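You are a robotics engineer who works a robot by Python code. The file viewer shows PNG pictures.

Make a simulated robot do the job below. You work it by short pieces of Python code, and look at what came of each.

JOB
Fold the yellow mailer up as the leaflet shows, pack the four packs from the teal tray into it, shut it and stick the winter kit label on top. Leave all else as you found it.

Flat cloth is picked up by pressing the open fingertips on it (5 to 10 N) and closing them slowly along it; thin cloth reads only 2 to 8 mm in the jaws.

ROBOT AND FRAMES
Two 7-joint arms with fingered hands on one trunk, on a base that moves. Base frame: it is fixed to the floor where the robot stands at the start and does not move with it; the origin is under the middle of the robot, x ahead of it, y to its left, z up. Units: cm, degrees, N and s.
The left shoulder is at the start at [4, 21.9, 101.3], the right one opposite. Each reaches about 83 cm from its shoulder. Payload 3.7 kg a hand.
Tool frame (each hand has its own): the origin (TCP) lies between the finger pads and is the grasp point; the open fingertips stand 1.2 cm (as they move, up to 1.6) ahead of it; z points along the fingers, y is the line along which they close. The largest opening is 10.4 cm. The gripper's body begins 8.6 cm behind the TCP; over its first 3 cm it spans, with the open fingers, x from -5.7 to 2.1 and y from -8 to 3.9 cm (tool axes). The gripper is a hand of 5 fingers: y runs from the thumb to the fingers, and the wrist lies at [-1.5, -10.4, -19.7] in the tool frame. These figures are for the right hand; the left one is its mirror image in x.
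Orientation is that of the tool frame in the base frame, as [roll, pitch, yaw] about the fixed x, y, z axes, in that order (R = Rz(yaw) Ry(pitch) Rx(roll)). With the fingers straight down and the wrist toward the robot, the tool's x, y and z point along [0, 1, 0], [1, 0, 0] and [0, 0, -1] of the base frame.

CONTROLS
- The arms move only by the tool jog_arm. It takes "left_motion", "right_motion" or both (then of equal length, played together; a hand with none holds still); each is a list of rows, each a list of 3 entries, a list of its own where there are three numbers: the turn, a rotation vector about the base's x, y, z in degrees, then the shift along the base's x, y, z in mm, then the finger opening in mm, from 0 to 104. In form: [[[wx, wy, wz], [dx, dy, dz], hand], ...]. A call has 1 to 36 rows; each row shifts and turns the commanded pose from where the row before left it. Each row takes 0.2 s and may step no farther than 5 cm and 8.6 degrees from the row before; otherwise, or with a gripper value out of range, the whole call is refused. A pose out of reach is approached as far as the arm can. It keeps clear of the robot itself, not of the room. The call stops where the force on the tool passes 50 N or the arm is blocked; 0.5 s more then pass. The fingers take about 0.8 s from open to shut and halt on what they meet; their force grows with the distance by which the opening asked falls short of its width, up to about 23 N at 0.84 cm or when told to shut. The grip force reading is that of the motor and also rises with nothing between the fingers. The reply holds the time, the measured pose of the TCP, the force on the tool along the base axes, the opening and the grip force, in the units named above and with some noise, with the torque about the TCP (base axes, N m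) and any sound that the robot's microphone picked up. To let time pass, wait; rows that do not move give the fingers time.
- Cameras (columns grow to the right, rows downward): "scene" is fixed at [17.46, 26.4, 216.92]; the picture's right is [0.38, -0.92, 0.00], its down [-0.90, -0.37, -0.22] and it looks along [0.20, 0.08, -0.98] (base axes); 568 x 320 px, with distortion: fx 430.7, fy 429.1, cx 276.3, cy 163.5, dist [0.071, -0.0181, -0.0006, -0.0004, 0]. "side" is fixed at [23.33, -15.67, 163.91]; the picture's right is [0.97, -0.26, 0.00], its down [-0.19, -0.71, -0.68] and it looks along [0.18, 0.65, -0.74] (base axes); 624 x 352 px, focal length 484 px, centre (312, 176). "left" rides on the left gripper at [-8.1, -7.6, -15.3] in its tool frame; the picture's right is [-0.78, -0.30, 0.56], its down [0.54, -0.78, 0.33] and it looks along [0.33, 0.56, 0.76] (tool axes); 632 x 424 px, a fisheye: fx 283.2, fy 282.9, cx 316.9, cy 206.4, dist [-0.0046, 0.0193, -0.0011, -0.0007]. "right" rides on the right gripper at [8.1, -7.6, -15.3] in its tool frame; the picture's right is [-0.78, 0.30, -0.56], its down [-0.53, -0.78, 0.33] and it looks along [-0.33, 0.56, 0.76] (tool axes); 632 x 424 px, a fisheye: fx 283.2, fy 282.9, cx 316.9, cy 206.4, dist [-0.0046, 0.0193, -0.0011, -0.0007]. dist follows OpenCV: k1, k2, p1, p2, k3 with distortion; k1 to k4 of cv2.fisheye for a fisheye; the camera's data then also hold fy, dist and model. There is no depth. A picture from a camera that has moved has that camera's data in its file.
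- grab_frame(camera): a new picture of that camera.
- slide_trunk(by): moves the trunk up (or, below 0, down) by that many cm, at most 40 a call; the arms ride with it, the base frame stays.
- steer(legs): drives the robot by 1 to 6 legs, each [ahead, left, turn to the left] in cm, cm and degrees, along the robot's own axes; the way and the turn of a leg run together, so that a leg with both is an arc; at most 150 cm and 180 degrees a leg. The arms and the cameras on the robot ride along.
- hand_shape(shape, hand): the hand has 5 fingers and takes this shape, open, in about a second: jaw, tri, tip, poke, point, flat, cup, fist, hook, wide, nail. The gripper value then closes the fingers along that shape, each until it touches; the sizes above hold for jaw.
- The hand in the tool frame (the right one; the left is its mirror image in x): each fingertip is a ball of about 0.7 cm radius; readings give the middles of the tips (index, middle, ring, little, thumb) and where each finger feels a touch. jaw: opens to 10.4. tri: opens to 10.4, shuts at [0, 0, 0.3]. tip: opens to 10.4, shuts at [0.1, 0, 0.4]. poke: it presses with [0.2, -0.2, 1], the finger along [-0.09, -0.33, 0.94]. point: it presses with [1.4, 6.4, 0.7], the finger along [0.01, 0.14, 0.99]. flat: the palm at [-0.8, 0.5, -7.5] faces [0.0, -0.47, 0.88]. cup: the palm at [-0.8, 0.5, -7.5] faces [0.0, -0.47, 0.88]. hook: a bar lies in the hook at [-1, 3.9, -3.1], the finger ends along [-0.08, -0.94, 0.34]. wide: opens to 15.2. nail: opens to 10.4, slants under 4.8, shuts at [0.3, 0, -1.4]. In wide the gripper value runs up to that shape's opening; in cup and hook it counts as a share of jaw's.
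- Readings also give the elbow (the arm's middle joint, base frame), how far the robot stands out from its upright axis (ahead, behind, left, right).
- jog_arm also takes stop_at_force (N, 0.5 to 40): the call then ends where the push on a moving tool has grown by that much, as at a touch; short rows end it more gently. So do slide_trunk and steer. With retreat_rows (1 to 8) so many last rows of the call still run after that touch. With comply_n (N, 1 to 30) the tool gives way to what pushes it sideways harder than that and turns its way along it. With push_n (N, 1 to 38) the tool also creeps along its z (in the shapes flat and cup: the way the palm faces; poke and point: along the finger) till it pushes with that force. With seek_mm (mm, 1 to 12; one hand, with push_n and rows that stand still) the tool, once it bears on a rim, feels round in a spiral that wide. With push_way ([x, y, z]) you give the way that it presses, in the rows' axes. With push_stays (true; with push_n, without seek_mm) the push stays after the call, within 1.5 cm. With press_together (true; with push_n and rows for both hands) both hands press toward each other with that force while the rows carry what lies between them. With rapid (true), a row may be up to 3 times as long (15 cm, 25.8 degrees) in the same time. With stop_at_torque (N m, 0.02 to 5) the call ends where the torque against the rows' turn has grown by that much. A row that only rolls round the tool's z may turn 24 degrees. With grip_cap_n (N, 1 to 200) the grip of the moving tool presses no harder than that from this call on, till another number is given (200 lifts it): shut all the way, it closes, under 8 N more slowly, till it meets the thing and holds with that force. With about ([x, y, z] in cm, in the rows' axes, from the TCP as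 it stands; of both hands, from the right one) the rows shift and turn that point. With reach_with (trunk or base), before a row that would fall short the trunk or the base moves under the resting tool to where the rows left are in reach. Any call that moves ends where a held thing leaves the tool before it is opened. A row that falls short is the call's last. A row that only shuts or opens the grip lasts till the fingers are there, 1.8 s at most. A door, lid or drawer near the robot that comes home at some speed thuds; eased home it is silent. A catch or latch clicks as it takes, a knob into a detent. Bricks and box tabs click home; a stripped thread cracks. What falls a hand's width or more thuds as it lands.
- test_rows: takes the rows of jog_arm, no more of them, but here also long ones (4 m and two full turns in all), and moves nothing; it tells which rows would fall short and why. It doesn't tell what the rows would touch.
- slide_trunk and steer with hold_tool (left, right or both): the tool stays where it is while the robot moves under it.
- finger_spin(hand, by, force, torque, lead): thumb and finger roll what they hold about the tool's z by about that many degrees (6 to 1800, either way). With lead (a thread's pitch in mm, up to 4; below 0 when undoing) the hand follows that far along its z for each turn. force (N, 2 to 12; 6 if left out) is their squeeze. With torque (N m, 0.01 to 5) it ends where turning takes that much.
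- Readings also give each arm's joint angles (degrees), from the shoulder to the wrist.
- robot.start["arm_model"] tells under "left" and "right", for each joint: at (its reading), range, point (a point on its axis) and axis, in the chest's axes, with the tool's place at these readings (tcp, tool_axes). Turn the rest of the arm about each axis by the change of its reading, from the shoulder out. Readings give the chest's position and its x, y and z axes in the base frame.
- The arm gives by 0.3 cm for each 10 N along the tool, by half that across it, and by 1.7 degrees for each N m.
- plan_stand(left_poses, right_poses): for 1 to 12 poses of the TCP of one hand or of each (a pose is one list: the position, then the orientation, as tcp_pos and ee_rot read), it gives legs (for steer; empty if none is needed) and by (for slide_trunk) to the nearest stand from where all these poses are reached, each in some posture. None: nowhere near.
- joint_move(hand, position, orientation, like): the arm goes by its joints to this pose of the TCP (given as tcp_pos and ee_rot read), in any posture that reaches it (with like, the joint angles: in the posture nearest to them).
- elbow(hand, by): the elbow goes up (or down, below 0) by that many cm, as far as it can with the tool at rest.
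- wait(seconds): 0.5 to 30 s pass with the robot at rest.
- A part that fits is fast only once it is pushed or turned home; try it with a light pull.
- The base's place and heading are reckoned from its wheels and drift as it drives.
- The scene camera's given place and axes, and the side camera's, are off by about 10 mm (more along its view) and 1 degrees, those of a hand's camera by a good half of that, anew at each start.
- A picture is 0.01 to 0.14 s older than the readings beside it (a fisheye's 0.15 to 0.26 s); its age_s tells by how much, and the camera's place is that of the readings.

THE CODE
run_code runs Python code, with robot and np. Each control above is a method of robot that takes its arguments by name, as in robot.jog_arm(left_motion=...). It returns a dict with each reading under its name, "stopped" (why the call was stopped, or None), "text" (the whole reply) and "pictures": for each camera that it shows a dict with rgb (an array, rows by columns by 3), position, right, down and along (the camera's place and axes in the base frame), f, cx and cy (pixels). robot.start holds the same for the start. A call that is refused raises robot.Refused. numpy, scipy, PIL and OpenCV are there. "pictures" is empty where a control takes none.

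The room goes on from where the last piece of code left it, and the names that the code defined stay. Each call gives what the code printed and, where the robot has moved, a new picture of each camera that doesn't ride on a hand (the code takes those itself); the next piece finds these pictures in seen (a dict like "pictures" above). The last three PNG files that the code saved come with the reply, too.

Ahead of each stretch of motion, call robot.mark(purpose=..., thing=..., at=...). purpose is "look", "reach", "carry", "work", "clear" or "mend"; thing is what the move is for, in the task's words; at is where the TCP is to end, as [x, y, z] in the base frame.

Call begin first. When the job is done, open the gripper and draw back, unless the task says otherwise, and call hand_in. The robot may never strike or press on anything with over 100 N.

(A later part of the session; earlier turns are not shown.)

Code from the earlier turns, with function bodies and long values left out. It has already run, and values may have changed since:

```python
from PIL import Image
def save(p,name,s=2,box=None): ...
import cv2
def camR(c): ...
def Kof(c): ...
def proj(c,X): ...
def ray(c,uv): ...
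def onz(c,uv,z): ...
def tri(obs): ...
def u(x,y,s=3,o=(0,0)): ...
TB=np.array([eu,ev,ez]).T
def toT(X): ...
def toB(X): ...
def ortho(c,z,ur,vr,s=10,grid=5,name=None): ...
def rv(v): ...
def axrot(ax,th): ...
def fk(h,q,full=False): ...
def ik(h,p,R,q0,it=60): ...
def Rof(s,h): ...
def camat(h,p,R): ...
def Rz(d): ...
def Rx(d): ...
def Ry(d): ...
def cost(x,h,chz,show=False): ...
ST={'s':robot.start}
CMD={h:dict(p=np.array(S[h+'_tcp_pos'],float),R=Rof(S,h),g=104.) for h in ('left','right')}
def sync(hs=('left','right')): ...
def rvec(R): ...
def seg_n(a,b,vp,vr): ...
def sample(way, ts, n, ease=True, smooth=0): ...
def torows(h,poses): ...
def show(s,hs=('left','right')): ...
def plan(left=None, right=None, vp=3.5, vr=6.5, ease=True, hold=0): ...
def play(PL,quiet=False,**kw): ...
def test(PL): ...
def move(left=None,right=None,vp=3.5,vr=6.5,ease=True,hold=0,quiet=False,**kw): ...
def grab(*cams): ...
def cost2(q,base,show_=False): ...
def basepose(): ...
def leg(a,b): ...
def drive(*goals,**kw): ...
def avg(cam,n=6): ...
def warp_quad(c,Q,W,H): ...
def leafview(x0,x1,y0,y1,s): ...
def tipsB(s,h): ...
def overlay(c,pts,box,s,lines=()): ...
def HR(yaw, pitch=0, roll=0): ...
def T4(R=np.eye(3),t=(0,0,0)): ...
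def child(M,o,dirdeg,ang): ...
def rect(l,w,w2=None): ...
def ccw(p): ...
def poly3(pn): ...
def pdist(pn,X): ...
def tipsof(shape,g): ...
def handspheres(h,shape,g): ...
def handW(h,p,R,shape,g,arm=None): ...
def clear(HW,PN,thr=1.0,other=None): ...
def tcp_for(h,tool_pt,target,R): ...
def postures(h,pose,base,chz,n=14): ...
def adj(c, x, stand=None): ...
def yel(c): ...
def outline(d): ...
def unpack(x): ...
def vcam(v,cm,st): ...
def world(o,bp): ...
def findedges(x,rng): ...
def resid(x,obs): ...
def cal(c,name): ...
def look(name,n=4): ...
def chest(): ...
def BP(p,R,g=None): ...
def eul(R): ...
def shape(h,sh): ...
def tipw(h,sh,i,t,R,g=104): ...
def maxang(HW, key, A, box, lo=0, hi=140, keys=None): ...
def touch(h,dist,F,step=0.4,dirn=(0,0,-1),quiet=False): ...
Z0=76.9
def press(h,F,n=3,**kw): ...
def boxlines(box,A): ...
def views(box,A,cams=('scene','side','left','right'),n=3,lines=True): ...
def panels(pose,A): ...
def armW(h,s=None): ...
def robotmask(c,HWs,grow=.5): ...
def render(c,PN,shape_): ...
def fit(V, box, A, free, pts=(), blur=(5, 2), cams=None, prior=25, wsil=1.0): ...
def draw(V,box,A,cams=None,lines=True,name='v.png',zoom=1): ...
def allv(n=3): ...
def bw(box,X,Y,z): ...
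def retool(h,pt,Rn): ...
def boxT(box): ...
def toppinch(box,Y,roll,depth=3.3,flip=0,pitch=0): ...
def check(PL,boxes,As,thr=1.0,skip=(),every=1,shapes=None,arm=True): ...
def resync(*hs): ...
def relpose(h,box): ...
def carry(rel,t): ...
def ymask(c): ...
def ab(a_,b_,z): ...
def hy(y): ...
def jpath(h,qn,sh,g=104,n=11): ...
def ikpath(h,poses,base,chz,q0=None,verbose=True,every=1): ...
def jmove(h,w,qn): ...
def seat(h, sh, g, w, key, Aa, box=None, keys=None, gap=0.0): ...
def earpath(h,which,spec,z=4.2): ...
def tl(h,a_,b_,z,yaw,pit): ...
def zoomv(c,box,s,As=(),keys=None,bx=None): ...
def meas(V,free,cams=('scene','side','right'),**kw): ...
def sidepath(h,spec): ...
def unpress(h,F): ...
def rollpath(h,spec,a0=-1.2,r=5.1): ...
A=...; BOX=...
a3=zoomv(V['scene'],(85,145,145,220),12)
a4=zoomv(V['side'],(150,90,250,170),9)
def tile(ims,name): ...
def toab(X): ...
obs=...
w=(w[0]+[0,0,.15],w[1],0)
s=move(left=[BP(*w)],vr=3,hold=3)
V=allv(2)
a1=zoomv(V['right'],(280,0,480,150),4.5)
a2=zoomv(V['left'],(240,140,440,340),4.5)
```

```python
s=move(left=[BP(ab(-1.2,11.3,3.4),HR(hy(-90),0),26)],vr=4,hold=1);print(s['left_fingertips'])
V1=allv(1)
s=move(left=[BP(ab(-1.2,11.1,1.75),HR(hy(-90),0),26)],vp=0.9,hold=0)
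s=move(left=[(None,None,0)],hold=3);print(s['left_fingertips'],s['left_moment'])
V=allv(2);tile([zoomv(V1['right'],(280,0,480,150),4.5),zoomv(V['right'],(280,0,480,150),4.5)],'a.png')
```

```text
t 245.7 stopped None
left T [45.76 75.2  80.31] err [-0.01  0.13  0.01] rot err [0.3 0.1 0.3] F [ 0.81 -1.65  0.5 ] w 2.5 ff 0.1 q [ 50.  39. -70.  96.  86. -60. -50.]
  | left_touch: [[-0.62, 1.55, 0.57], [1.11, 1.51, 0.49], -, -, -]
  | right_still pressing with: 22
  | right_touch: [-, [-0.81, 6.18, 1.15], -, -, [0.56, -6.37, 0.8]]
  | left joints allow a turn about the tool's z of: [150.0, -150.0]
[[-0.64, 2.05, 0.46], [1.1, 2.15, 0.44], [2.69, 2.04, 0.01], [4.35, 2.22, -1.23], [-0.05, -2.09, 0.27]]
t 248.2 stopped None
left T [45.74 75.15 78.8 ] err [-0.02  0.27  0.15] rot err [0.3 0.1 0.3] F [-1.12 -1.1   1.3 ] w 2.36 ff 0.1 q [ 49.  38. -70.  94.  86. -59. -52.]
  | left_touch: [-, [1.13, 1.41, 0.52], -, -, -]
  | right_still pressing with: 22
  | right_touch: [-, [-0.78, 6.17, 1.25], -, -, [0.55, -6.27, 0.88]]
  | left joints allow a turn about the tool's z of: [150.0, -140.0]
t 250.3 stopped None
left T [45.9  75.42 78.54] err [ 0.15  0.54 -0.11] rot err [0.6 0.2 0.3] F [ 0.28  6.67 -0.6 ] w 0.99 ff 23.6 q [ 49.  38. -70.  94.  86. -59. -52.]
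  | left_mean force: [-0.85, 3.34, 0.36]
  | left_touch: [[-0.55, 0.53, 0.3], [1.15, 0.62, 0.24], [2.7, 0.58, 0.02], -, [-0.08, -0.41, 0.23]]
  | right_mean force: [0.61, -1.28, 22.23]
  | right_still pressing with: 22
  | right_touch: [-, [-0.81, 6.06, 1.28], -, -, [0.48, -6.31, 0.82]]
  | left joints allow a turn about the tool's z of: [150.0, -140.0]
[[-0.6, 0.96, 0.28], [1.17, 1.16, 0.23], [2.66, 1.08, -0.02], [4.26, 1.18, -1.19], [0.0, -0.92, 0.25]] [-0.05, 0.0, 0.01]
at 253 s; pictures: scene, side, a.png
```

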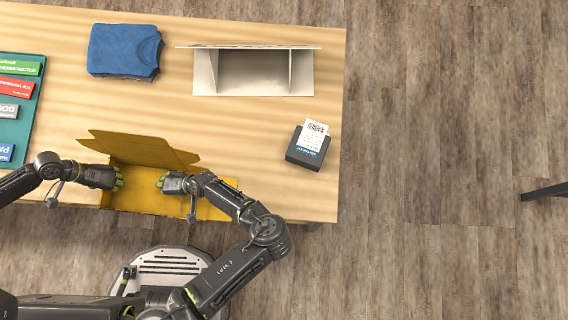

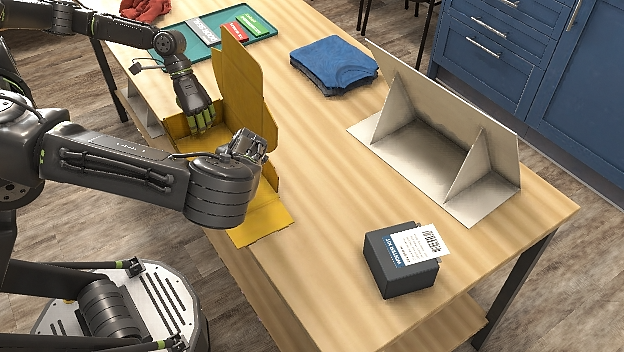

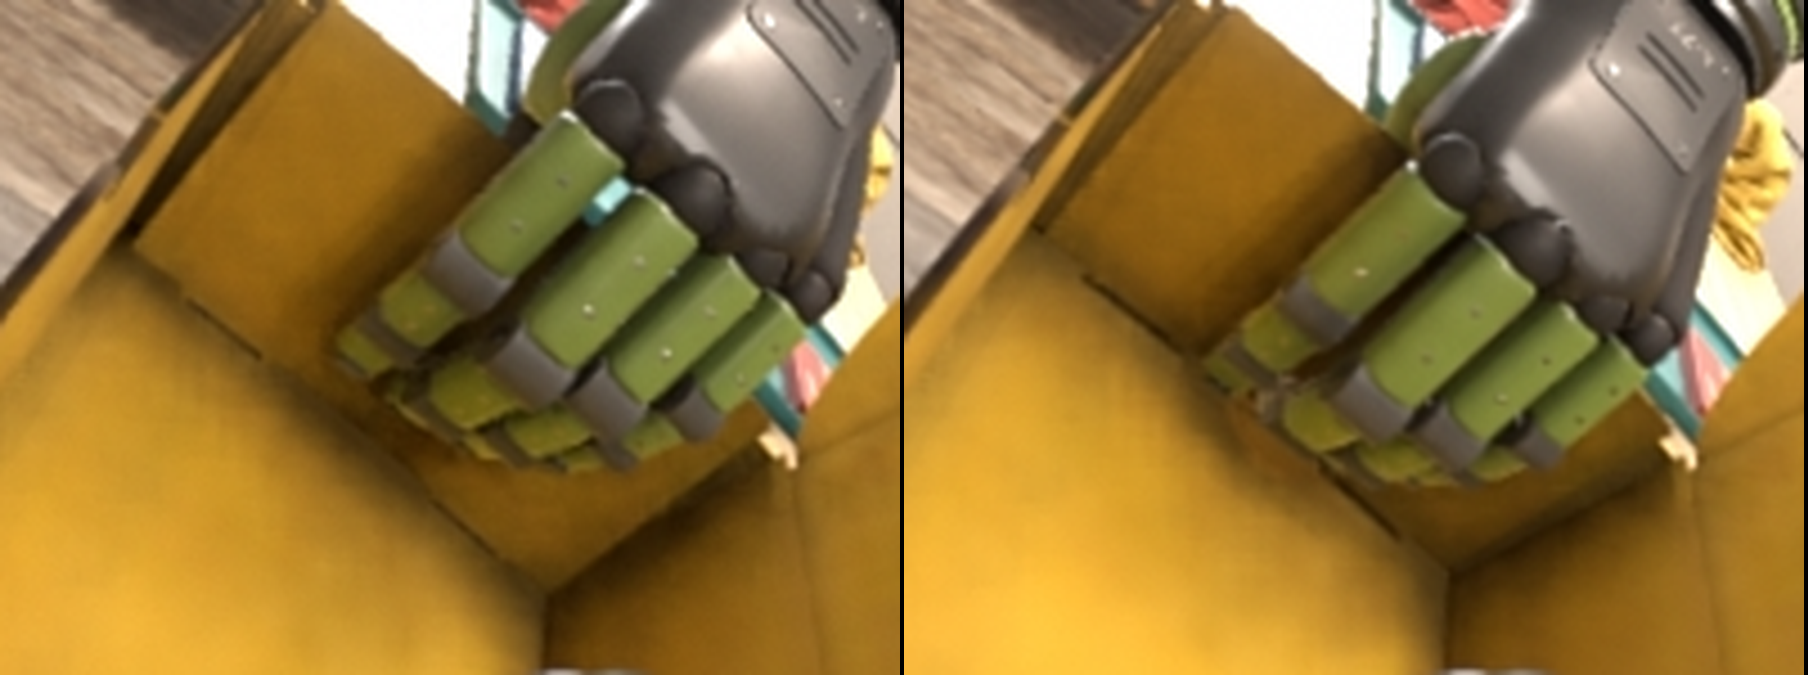

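```python
import inspect
names=['HR','BP','plan','test','play','move','press','touch','unpress','resync','retool','shape','jmove','drive','show','tipw','tl','toppinch','earpath','sidepath','rollpath','ab','hy','toab','check','seat','maxang','look','allv','fit','draw','zoomv','tile','save','relpose','carry','panels','handW','clear']
V=allv(3)
print(V.keys())
draw(V,BOX,A,lines=False)
print(ST['s']['text'])
```

```text
dict_keys(['scene', 'side', 'left', 'right'])
time: 250.3
left_tcp_pos: [19.0, 86.22, 78.54]
left_ee_rot: [-179.4, 0.0, 15.6]
left_ft_force: [-1.9, 6.4, -0.6]
left_mean force: [-0.85, 3.34, 0.36]
left_moment: [-0.05, 0.0, 0.01]
left_gripper_width: 0.99
left_finger_force: 23.6
left_shape: jaw
left_fingertips: [[-0.6, 0.96, 0.28], [1.17, 1.16, 0.23], [2.66, 1.08, -0.02], [4.26, 1.18, -1.19], [0.0, -0.92, 0.25]]
left_touch: [[-0.55, 0.53, 0.3], [1.15, 0.62, 0.24], [2.7, 0.58, 0.02], -, [-0.08, -0.41, 0.23]]
left_joint angles: [48.6, 38.1, -70.2, 93.6, 85.9, -59.3, -51.8]
left_elbow: [-7.95, 110.07, 102.45]
right_tcp_pos: [25.57, 65.29, 78.31]
right_ee_rot: [178.3, 0.7, -166.8]
right_ft_force: [0.8, -0.6, 21.7]
right_mean force: [0.61, -1.28, 22.23]
right_still pressing with: 22
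right_moment: [0.44, -0.02, 0.08]
right_gripper_width: 9.26
right_finger_force: 0.0
right_shape: jaw
right_fingertips: [[0.62, 5.73, 0.27], [-1.13, 5.88, 0.36], [-2.82, 5.88, -0.1], [-4.31, 5.7, -1.9], [0.09, -5.73, 0.07]]
right_touch: [-, [-0.81, 6.06, 1.28], -, -, [0.48, -6.31, 0.82]]
right_joint angles: [76.6, 49.2, -113.4, 100.2, 108.4, -27.6, -53.1]
right_elbow: [21.64, 31.12, 113.32]
left joints allow a turn about the tool's z of: [150.0, -140.0]
trunk travel left (down, up): [-42.8, 4.3]
robot x, y, heading: [-17.03, 64.39, 19.6]
stands out: [48.9, 32.4, 47.6, 52.2]
chest position: [-17.05, 64.54, 119.16]
chest axes: [[0.9408, 0.3389, -0.0004], [-0.3389, 0.9408, -0.0009], [0.0001, 0.001, 1.0]]
at 259 s; pictures: v.png
```

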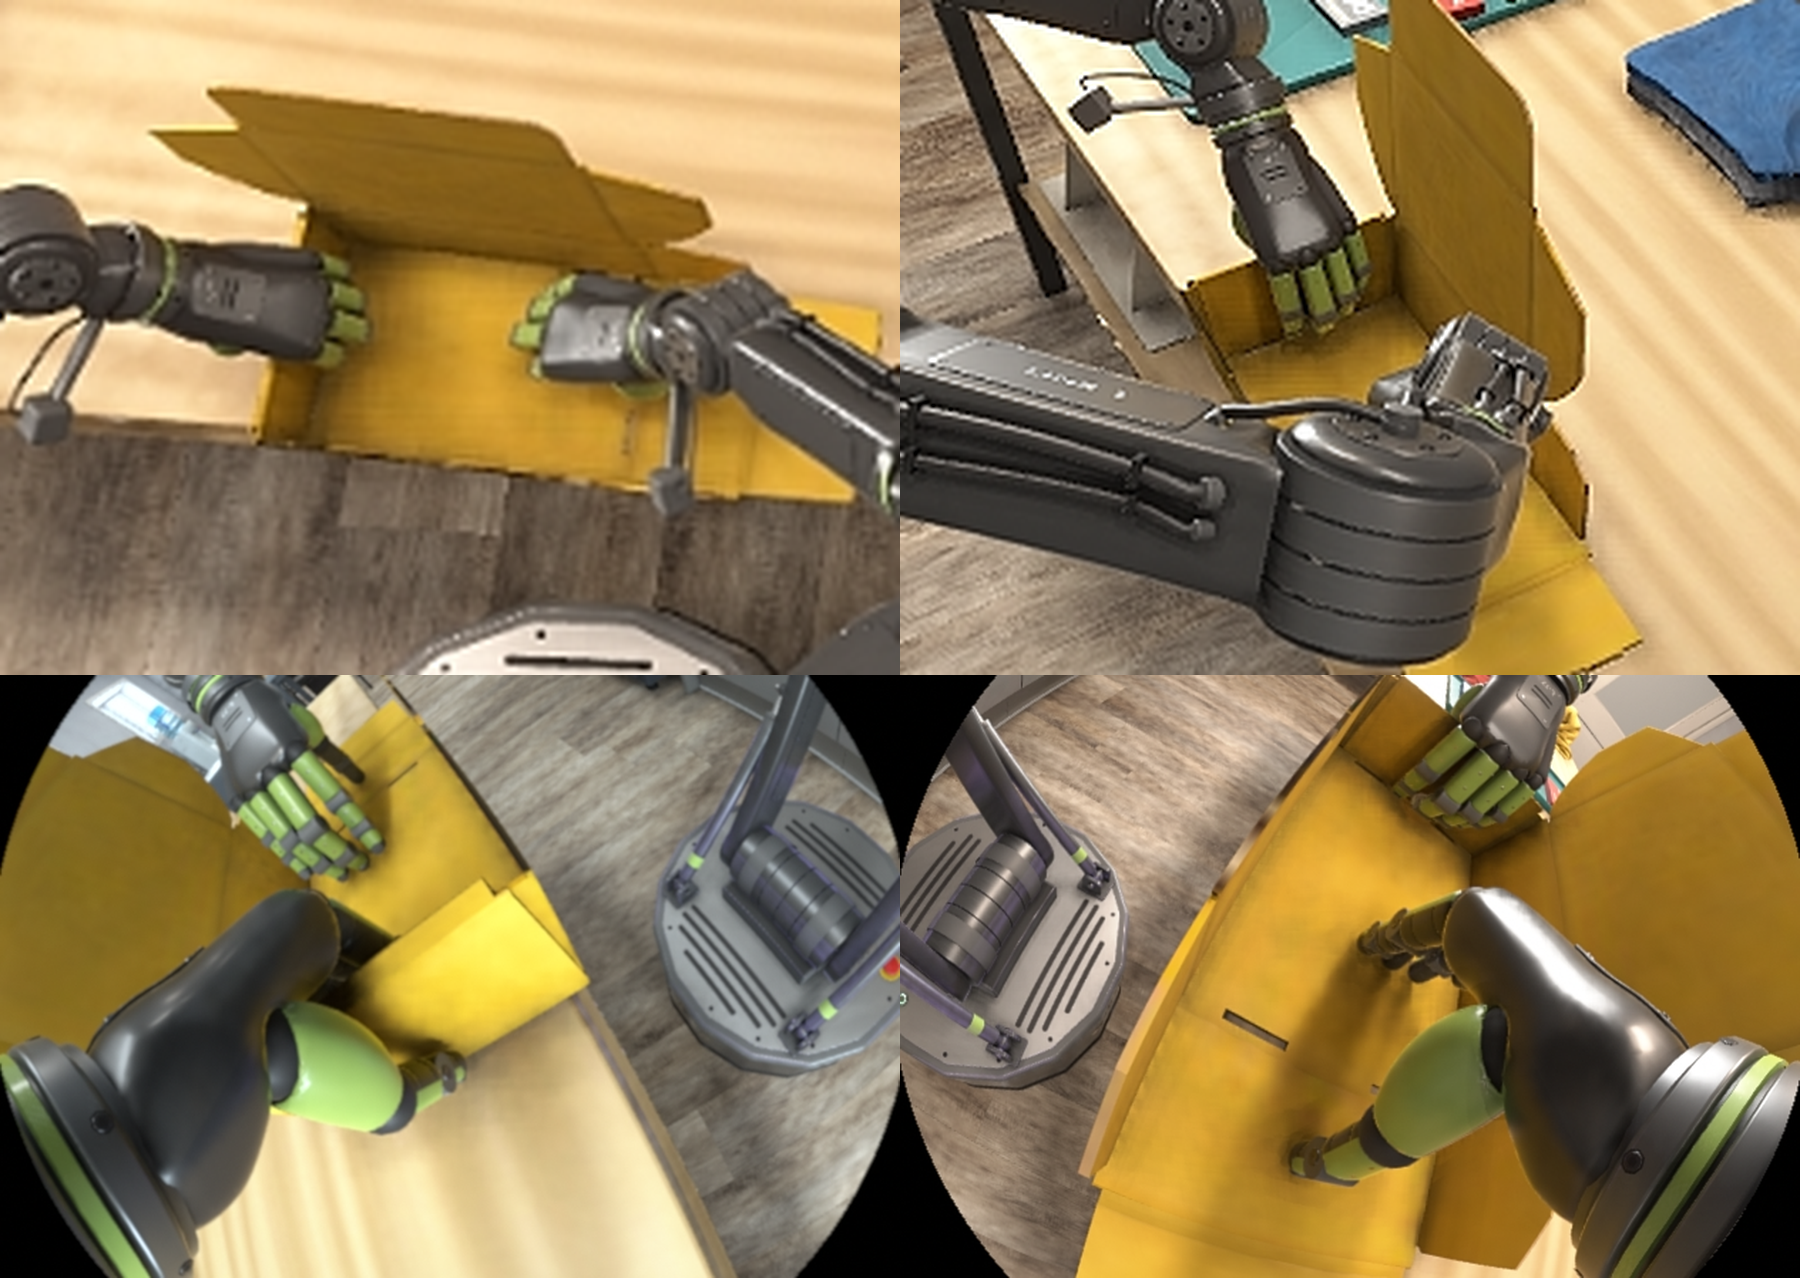

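```python
Rv=look('right',8);Lv=look('left',8);Sd=look('side',8)
a1=zoomv(Rv,(290,0,470,140),5)
g=np.clip((a1/255.)**0.6*255,0,255).astype(np.uint8)
Image.fromarray(g).save('a.png')
p=proj(Sd,toB(ab(0,11,2)))[0];print(p)
a2=zoomv(Sd,(int(p[0]-45),int(p[1]-40),int(p[0]+45),int(p[1]+30)),11)
Image.fromarray(np.clip((a2/255.)**0.6*255,0,255).astype(np.uint8)).save('b.png')
a3=zoomv(Lv,(220,90,440,330),4)
Image.fromarray(a3).save('c.png')
```

```text
[197.31 127.29]
at 270 s; pictures: a.png, b.png, c.png
```

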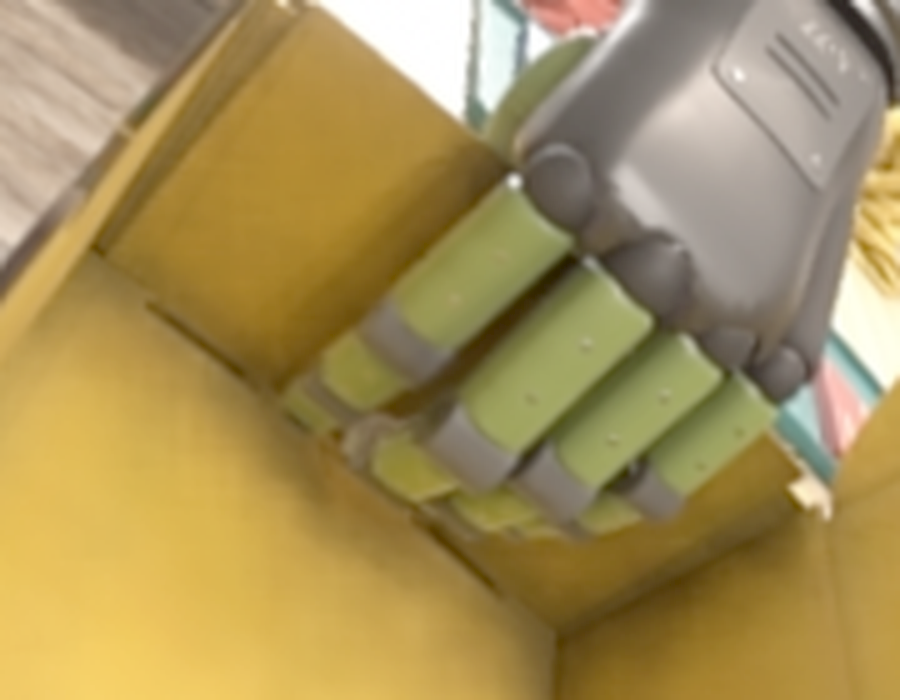

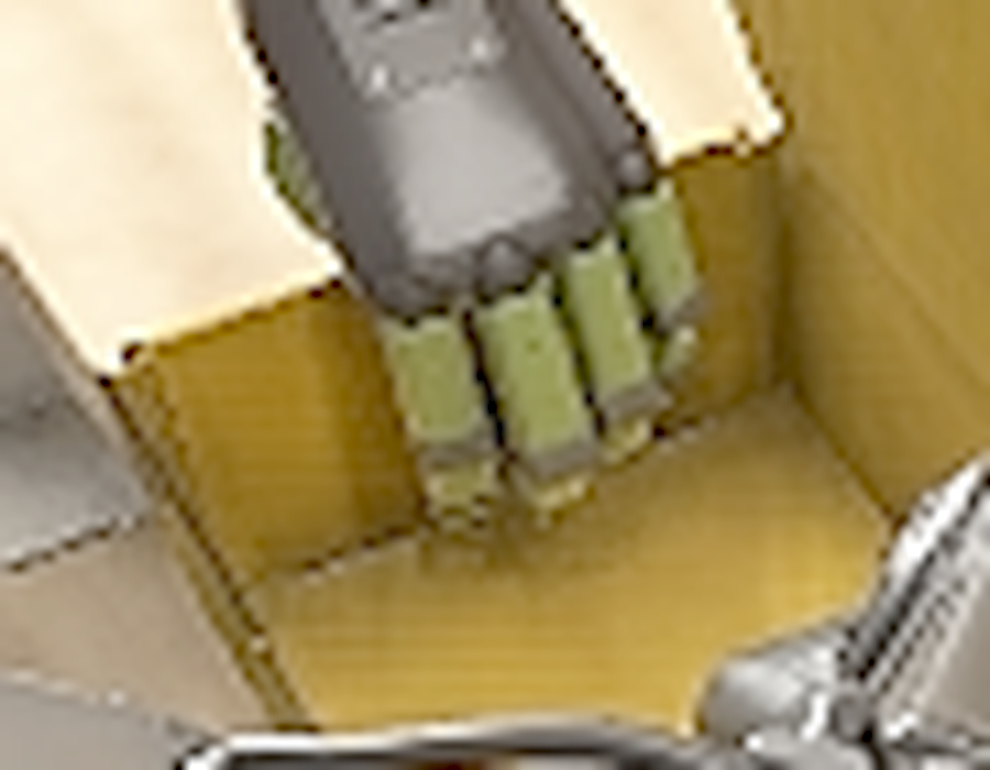

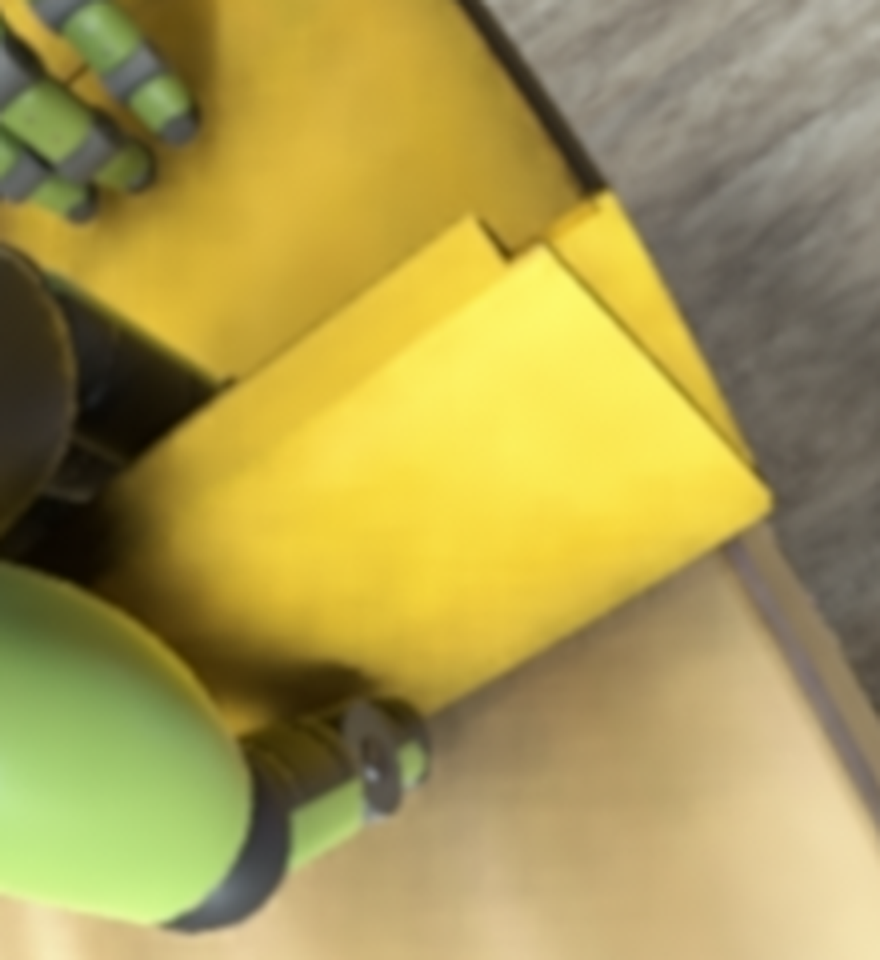

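```python
robot.mark(purpose='clear',thing='left side wall of the mailer',at=toB(ab(0.3,11.4,2.2)).tolist())
p0=toab(CMD['left']['p']);print(p0)
s=move(left=[BP(ab(p0[0],11.5,2.2),TB.T@CMD['left']['R'],55)],hold=2)
Rv=look('right',4);Sd=look('side',4)
a1=zoomv(Rv,(290,0,470,140),5)
p=proj(Sd,toB(ab(0,11,2)))[0]
a2=zoomv(Sd,(int(p[0]-45),int(p[1]-40),int(p[0]+45),int(p[1]+30)),10)
gam=lambda a_,g_=0.6:np.clip((a_/255.)**g_*255,0,255).astype(np.uint8)
tile([gam(a1),gam(a2)],'a.png')
```

```text
[-1.2  11.1   1.75]
t 271.8 stopped None
left T [45.78 75.48 79.14] err [-0.    0.21  0.04] rot err [0.4 0.1 0.3] F [-0.49 -1.42  0.7 ] w 5.43 ff 0.1 q [ 49.  38. -70.  94.  86. -60. -52.]
  | left_mean force: [0.08, -0.53, 0.06]
  | left_touch: [-, [1.09, 2.92, 0.63], -, -, -]
  | right_mean force: [0.26, -0.77, 23.07]
  | right_still pressing with: 22
  | right_touch: [-, [-0.79, 6.12, 1.17], -, -, [0.48, -6.18, 0.83]]
  | left joints allow a turn about the tool's z of: [150.0, -140.0]
at 275 s; pictures: scene, side, a.png
```

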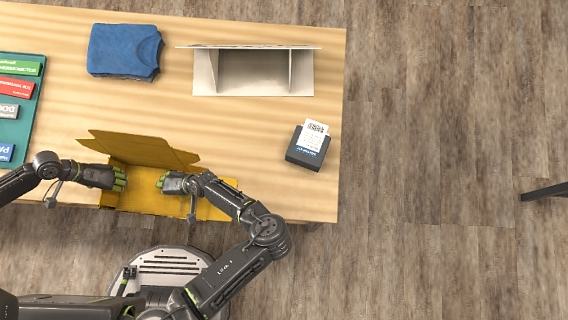

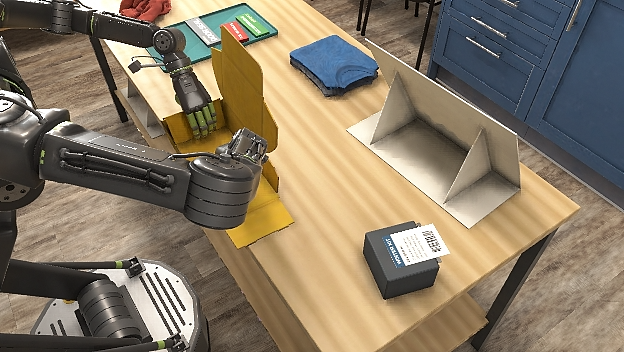

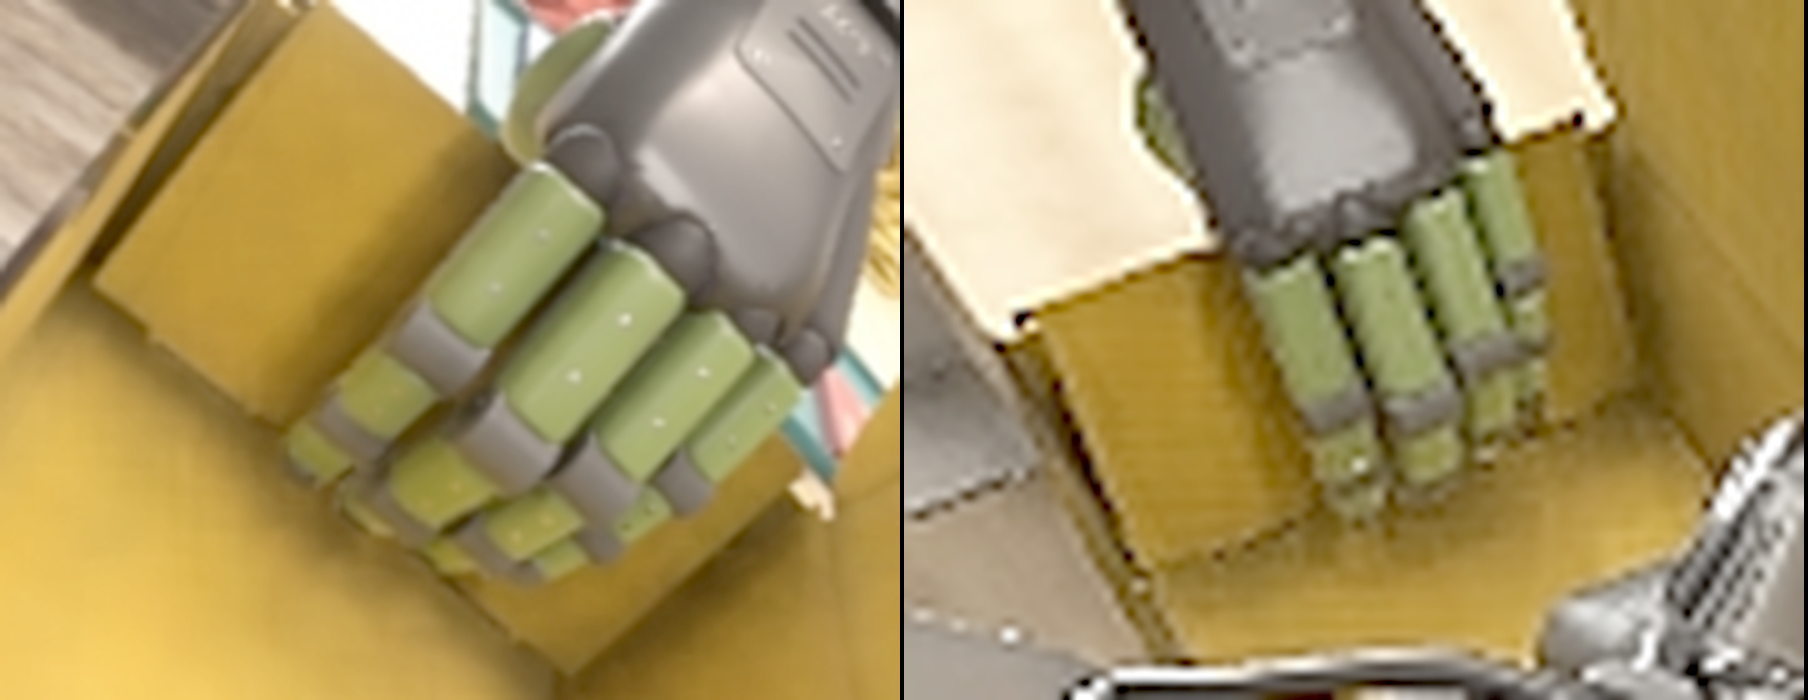

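```python
Rv2=look('right',8);Lv2=look('left',8)
def orthob(c,z,ar,br,s=40,grid=1):
    As_=np.arange(ar[1],ar[0],-1/s);Bs=np.arange(br[1],br[0],-1/s);Bm,Am=np.meshgrid(Bs,As_)
    Q=np.c_[Am.ravel(),Bm.ravel(),np.full(Am.size,z)]@Rz(BOX[2]-180).T+[BOX[0],BOX[1],Z0]
    p=proj(c,toB(Q)).reshape(Am.shape+(2,)).astype(np.float32);im=cv2.remap(c['rgb'],p[...,0],p[...,1],cv2.INTER_CUBIC)
    im=gam(im,0.7).copy()
    for g in np.arange(np.ceil(ar[0]),ar[1],grid):
        y=int((ar[1]-g)*s);cv2.line(im,(0,y),(8,y),(255,0,0),1);cv2.putText(im,'%g'%g,(10,y+4),0,0.4,(255,0,0),1)
    for g in np.arange(np.ceil(br[0]),br[1],grid):
        x=int((br[1]-g)*s);cv2.line(im,(x,0),(x,8),(255,0,0),1);cv2.putText(im,'%g'%g,(x-8,22),0,0.4,(255,0,0),1)
        for h in np.arange(np.ceil(ar[0]),ar[1],grid): cv2.circle(im,(x,int((ar[1]-h)*s)),1,(0,0,255),-1)
    return im
tile([orthob(V['right'],.25,(-9,9),(6,15),50),orthob(Rv2,.25,(-9,9),(6,15),50),orthob(Rv2,.25,(-9,9),(-15,-7),50)],'a.png')
tile([zoomv(V['left'],(300,120,440,240),6),zoomv(Lv2,(300,120,440,240),6)],'b.png')
print(toab(Rv2['position']),toab(Lv2['position']))
```

```text
[ -8.64 -17.41  16.5 ] [-9.19 18.87 16.64]
at 283 s; pictures: a.png, b.png
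```

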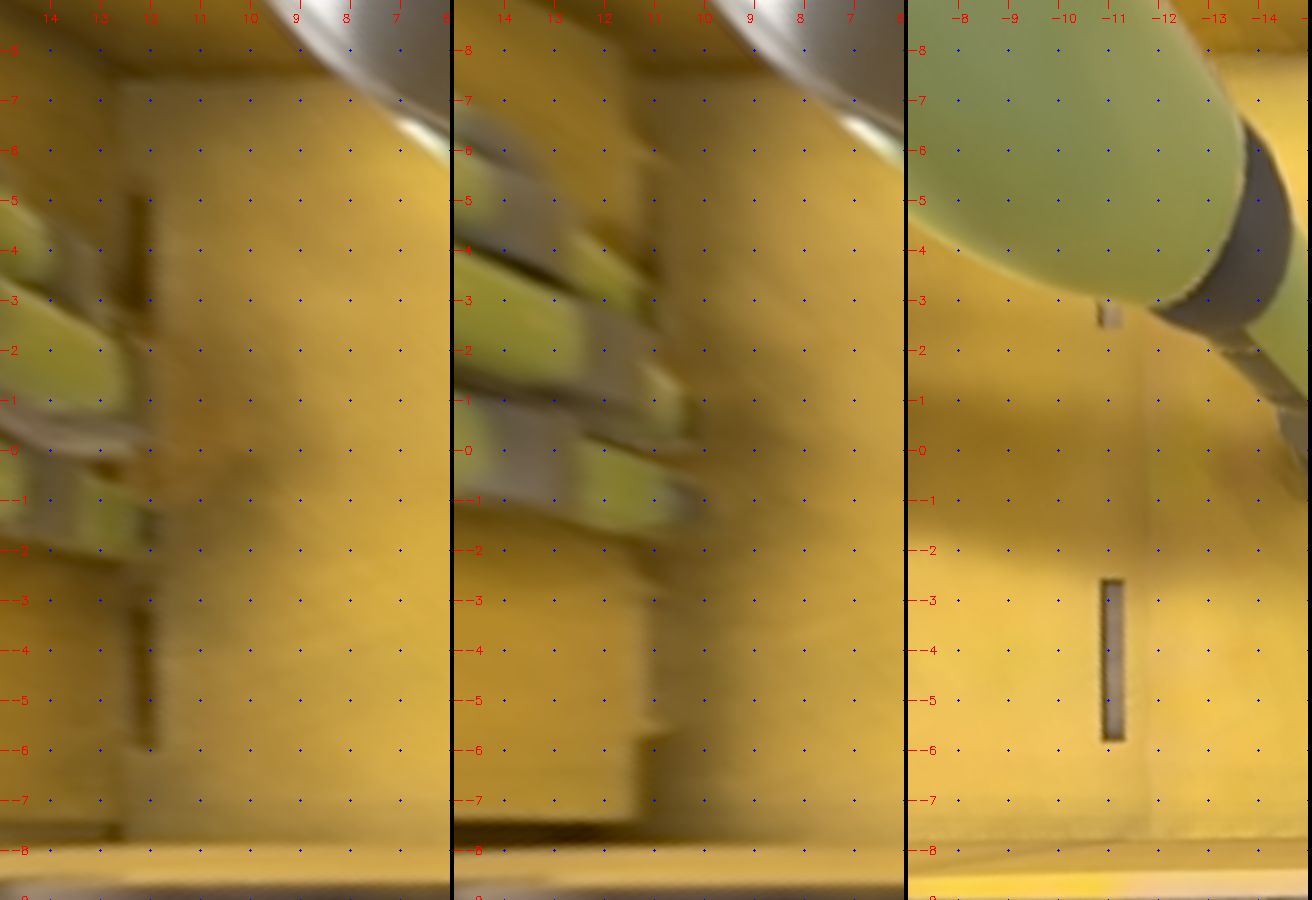

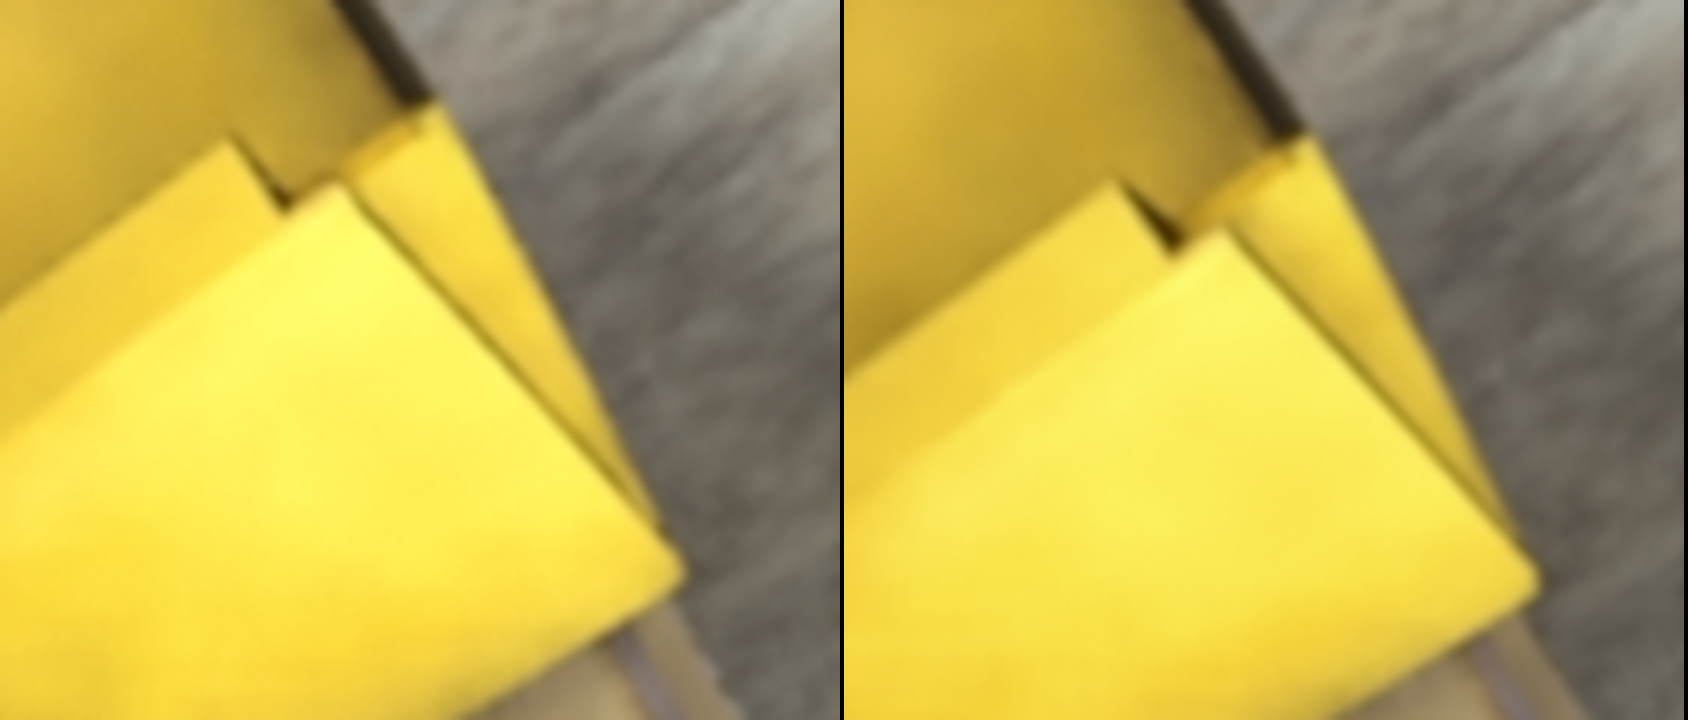

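```python
s=ST['s'];print(s['left_fingertips'],s['left_touch'],toab(s['left_tcp_pos']))
print(toab([19.0,86.22,78.54]))
def ptab(c,xy,plane,val):
    o=toab(c['position']);d=toab(c['position']+ray(c,xy).ravel())-o;i='abz'.index(plane);return (o+d*(val-o[i])/d[i]).round(2)
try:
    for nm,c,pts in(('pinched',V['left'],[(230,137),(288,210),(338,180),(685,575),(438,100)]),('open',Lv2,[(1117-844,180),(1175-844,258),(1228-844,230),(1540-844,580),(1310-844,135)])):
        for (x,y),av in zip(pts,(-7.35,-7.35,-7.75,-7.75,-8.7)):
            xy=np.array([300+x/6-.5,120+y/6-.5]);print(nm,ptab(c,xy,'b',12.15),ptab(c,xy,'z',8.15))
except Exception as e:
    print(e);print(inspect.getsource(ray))
tile([gam(zoomv(V['right'],(290,0,370,80),11)),gam(zoomv(Rv2,(290,0,370,80),11))],'a.png')
```

```text
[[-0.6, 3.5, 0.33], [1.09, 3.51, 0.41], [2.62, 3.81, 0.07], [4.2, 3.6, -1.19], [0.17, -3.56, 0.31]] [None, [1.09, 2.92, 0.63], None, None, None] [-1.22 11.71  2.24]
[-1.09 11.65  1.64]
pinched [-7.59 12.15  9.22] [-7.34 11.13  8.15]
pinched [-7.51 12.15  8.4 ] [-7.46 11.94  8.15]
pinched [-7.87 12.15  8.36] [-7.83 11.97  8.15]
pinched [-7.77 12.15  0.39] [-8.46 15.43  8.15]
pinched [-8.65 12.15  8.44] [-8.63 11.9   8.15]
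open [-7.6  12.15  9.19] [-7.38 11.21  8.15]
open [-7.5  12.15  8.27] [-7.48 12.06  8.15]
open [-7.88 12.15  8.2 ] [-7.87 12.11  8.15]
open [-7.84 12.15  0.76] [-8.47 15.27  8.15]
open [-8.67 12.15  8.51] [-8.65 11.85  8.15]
at 283 s; pictures: a.png
```

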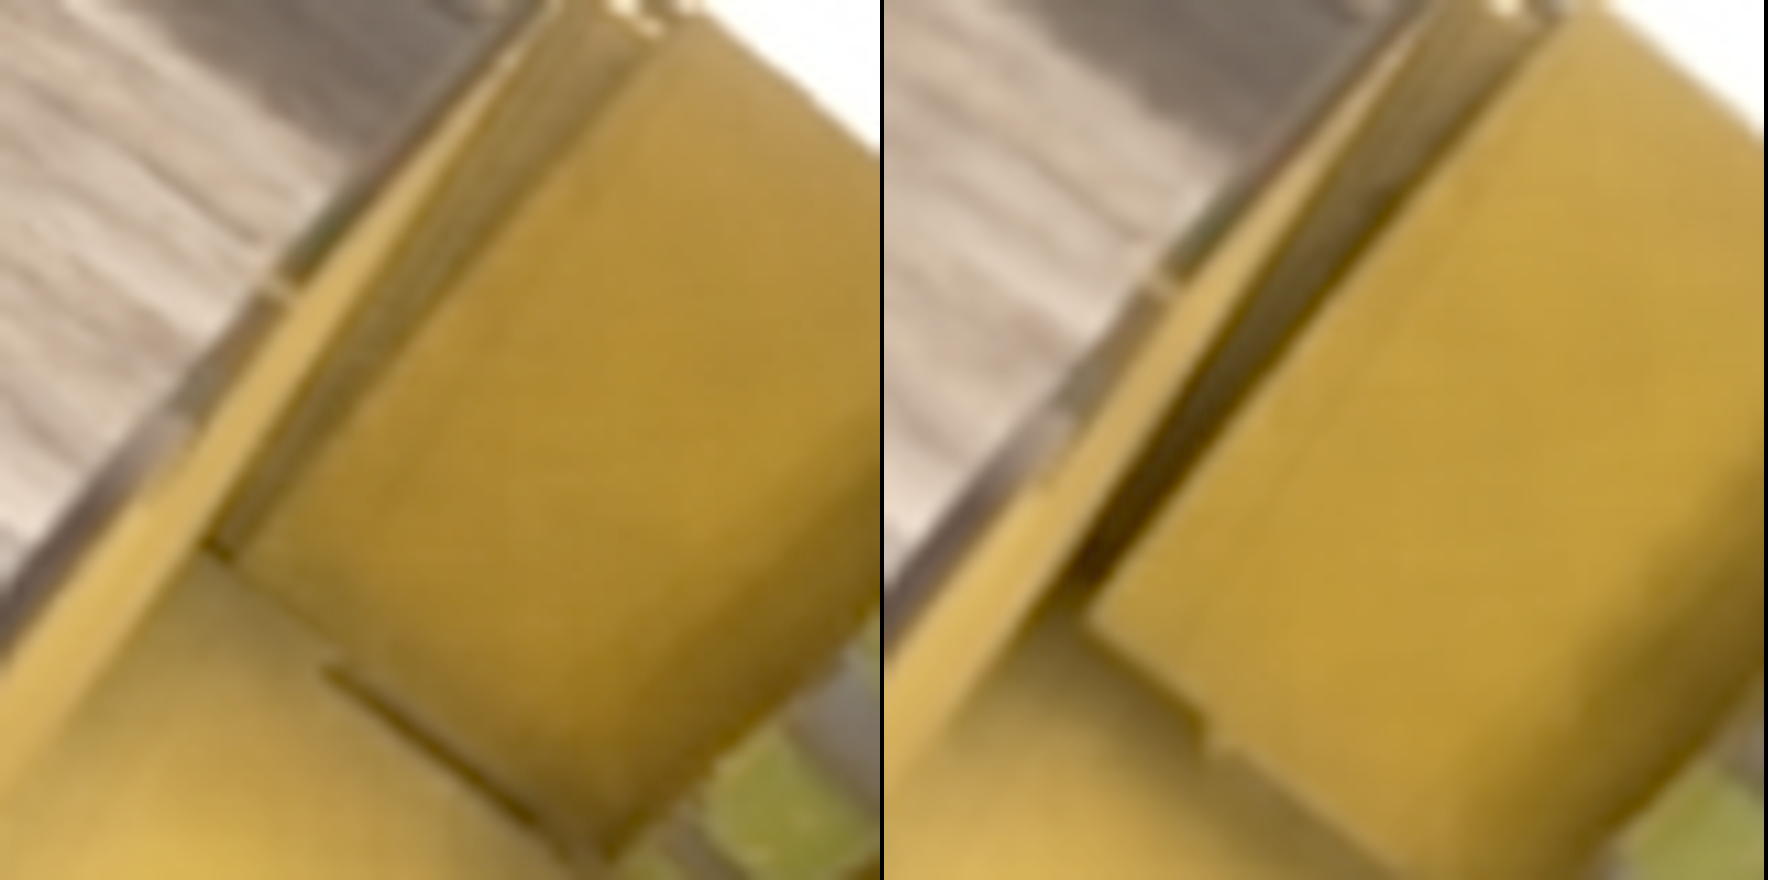

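```python
robot.mark(purpose='mend',thing='left inner wall of the mailer, tabs into the slots',at=toB(ab(-1.2,12.0,1.7)).tolist())
RL=TB.T@CMD['left']['R']
PL={'left':[BP(ab(-1.2,11.6,1.9),RL,25),BP(ab(-1.2,11.7,1.75),RL,0),BP(ab(-1.2,11.9,1.75),RL,0),BP(ab(-1.2,12.2,1.75),RL,0),BP(ab(-1.2,12.5,1.75),RL,0),BP(ab(-1.2,12.5,1.75),RL,0),BP(ab(-1.2,12.5,1.75),RL,0)]}
s=play(PL);print(s['left_fingertips'],toab(s['left_tcp_pos']))
Rv3=look('right',6);Lv3=look('left',4)
tile([gam(zoomv(Rv3,(290,0,470,140),5)),zoomv(Lv3,(300,120,440,240),6)],'a.png')
```

```text
t 284.9 stopped None
left T [45.85 76.39 78.63] err [ 0.01  0.11 -0.02] rot err [0.5 0.1 0.3] F [ 0.09 -0.66 -0.1 ] w 3.57 ff 21.4 q [ 49.  40. -71.  94.  88. -59. -54.]
  | left_mean force: [0.62, -1.43, -0.35]
  | left_touch: [-, -, [2.74, 2.01, 0.19], -, -]
  | right_mean force: [0.23, -0.91, 22.35]
  | right_still pressing with: 22
  | right_touch: [-, [-0.84, 6.18, 1.22], -, -, [0.46, -6.28, 0.86]]
  | left joints allow a turn about the tool's z of: [150.0, -160.0]
[[-0.59, 2.8, 0.43], [1.12, 3.33, 0.5], [2.78, 2.55, 0.11], [4.35, 2.62, -1.21], [-0.02, -1.78, 0.27]] [-1.2  12.62  1.73]
at 289 s; pictures: scene, side, a.png
```

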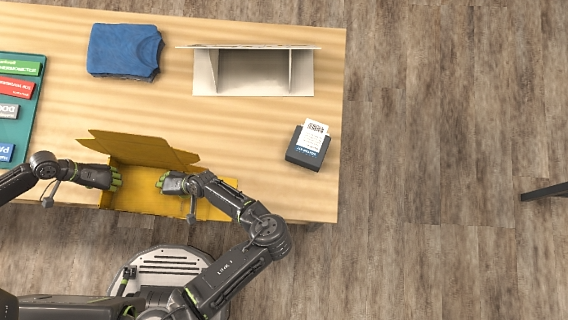

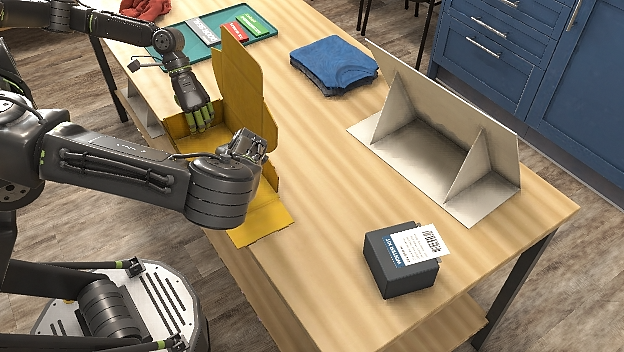

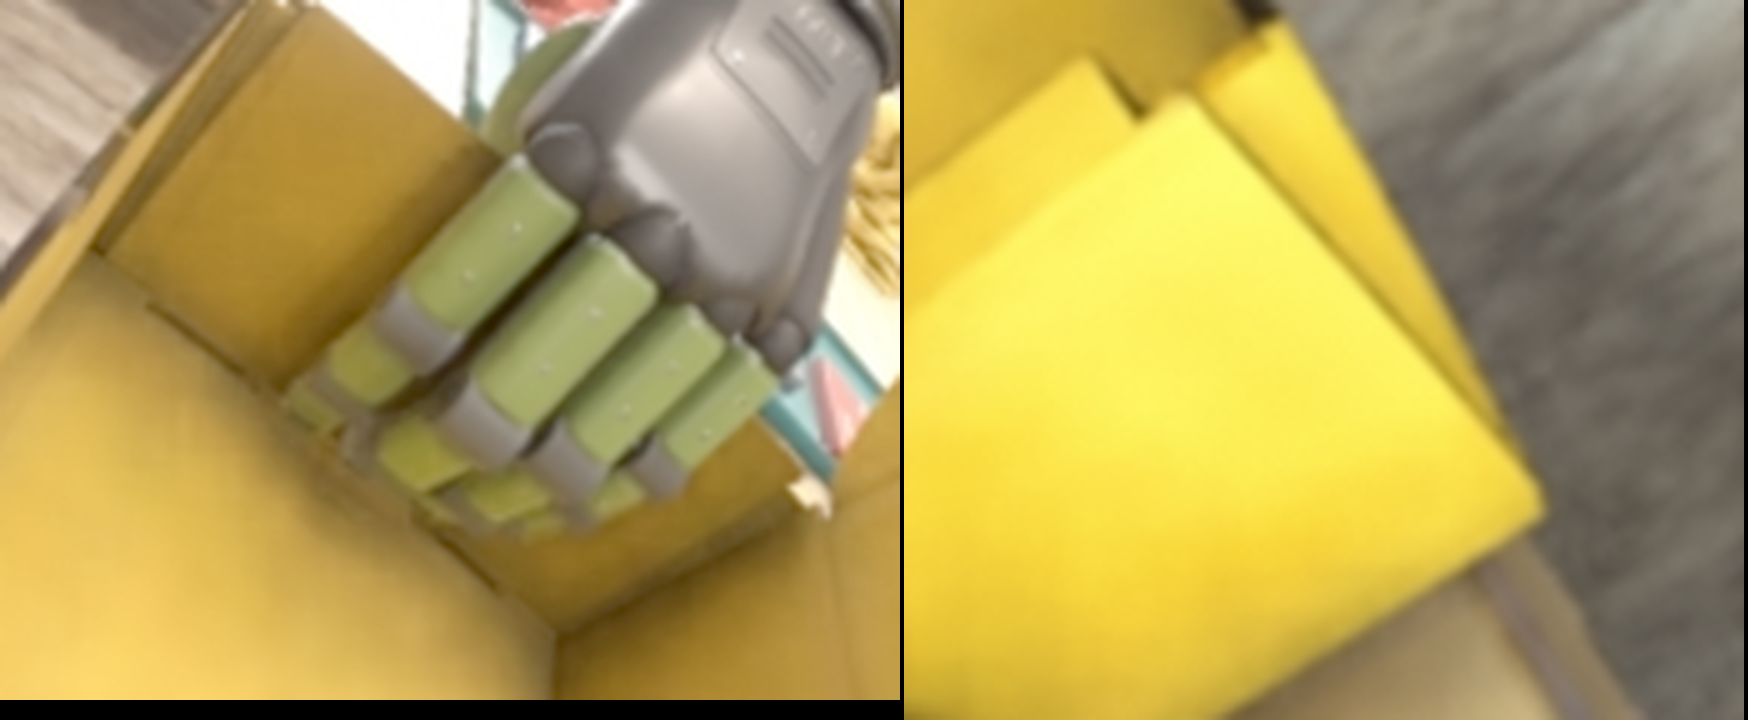

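```python
db=ab(0,1,0)-ab(0,0,0)
s=touch('left',1.2,9,step=0.2,dirn=db);print(s['left_fingertips'],toab(s['left_tcp_pos']))
Rv4=look('right',6);Lv4=look('left',4)
tile([gam(zoomv(Rv4,(290,0,470,140),5)),zoomv(Lv4,(300,90,440,210),6)],'a.png')
```

```text
t 292.3 stopped stopped in row 5 (left hand): the force on the tool changed by as much as was asked; the commanded pose now lies on the row's line, as far along as the tool got
left T [45.96 76.58 78.84] err [ 0.05 -0.89  0.19] rot err [-0.4  0.2 -0.3] F [ 0.27 -2.31  1.5 ] w 1.76 ff 22.8 q [ 49.  40. -70.  93.  89. -59. -55.]
  | left_touch: [[-0.64, 1.5, 0.43], [1.03, 1.6, 0.34], [2.73, 1.55, -0.05], [4.3, 1.48, -1.23], [-0.17, 0.6, -0.11]]
  | right_still pressing with: 22
  | right_touch: [-, [-0.84, 6.29, 1.1], -, -, [0.52, -6.26, 0.78]]
  | left joints allow a turn about the tool's z of: [150.0, -160.0]
  | stopped in row 5 (left hand): the force on the tool changed by as much as was asked; the commanded pose now lies on the row's line, as far along as the tool got
[[-0.64, 1.93, 0.43], [0.89, 2.03, 0.3], [2.65, 1.99, -0.01], [4.29, 2.1, -1.18], [-0.21, 0.04, -0.1]] [-1.1  12.82  1.94]
at 296 s; pictures: scene, side, a.png
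```

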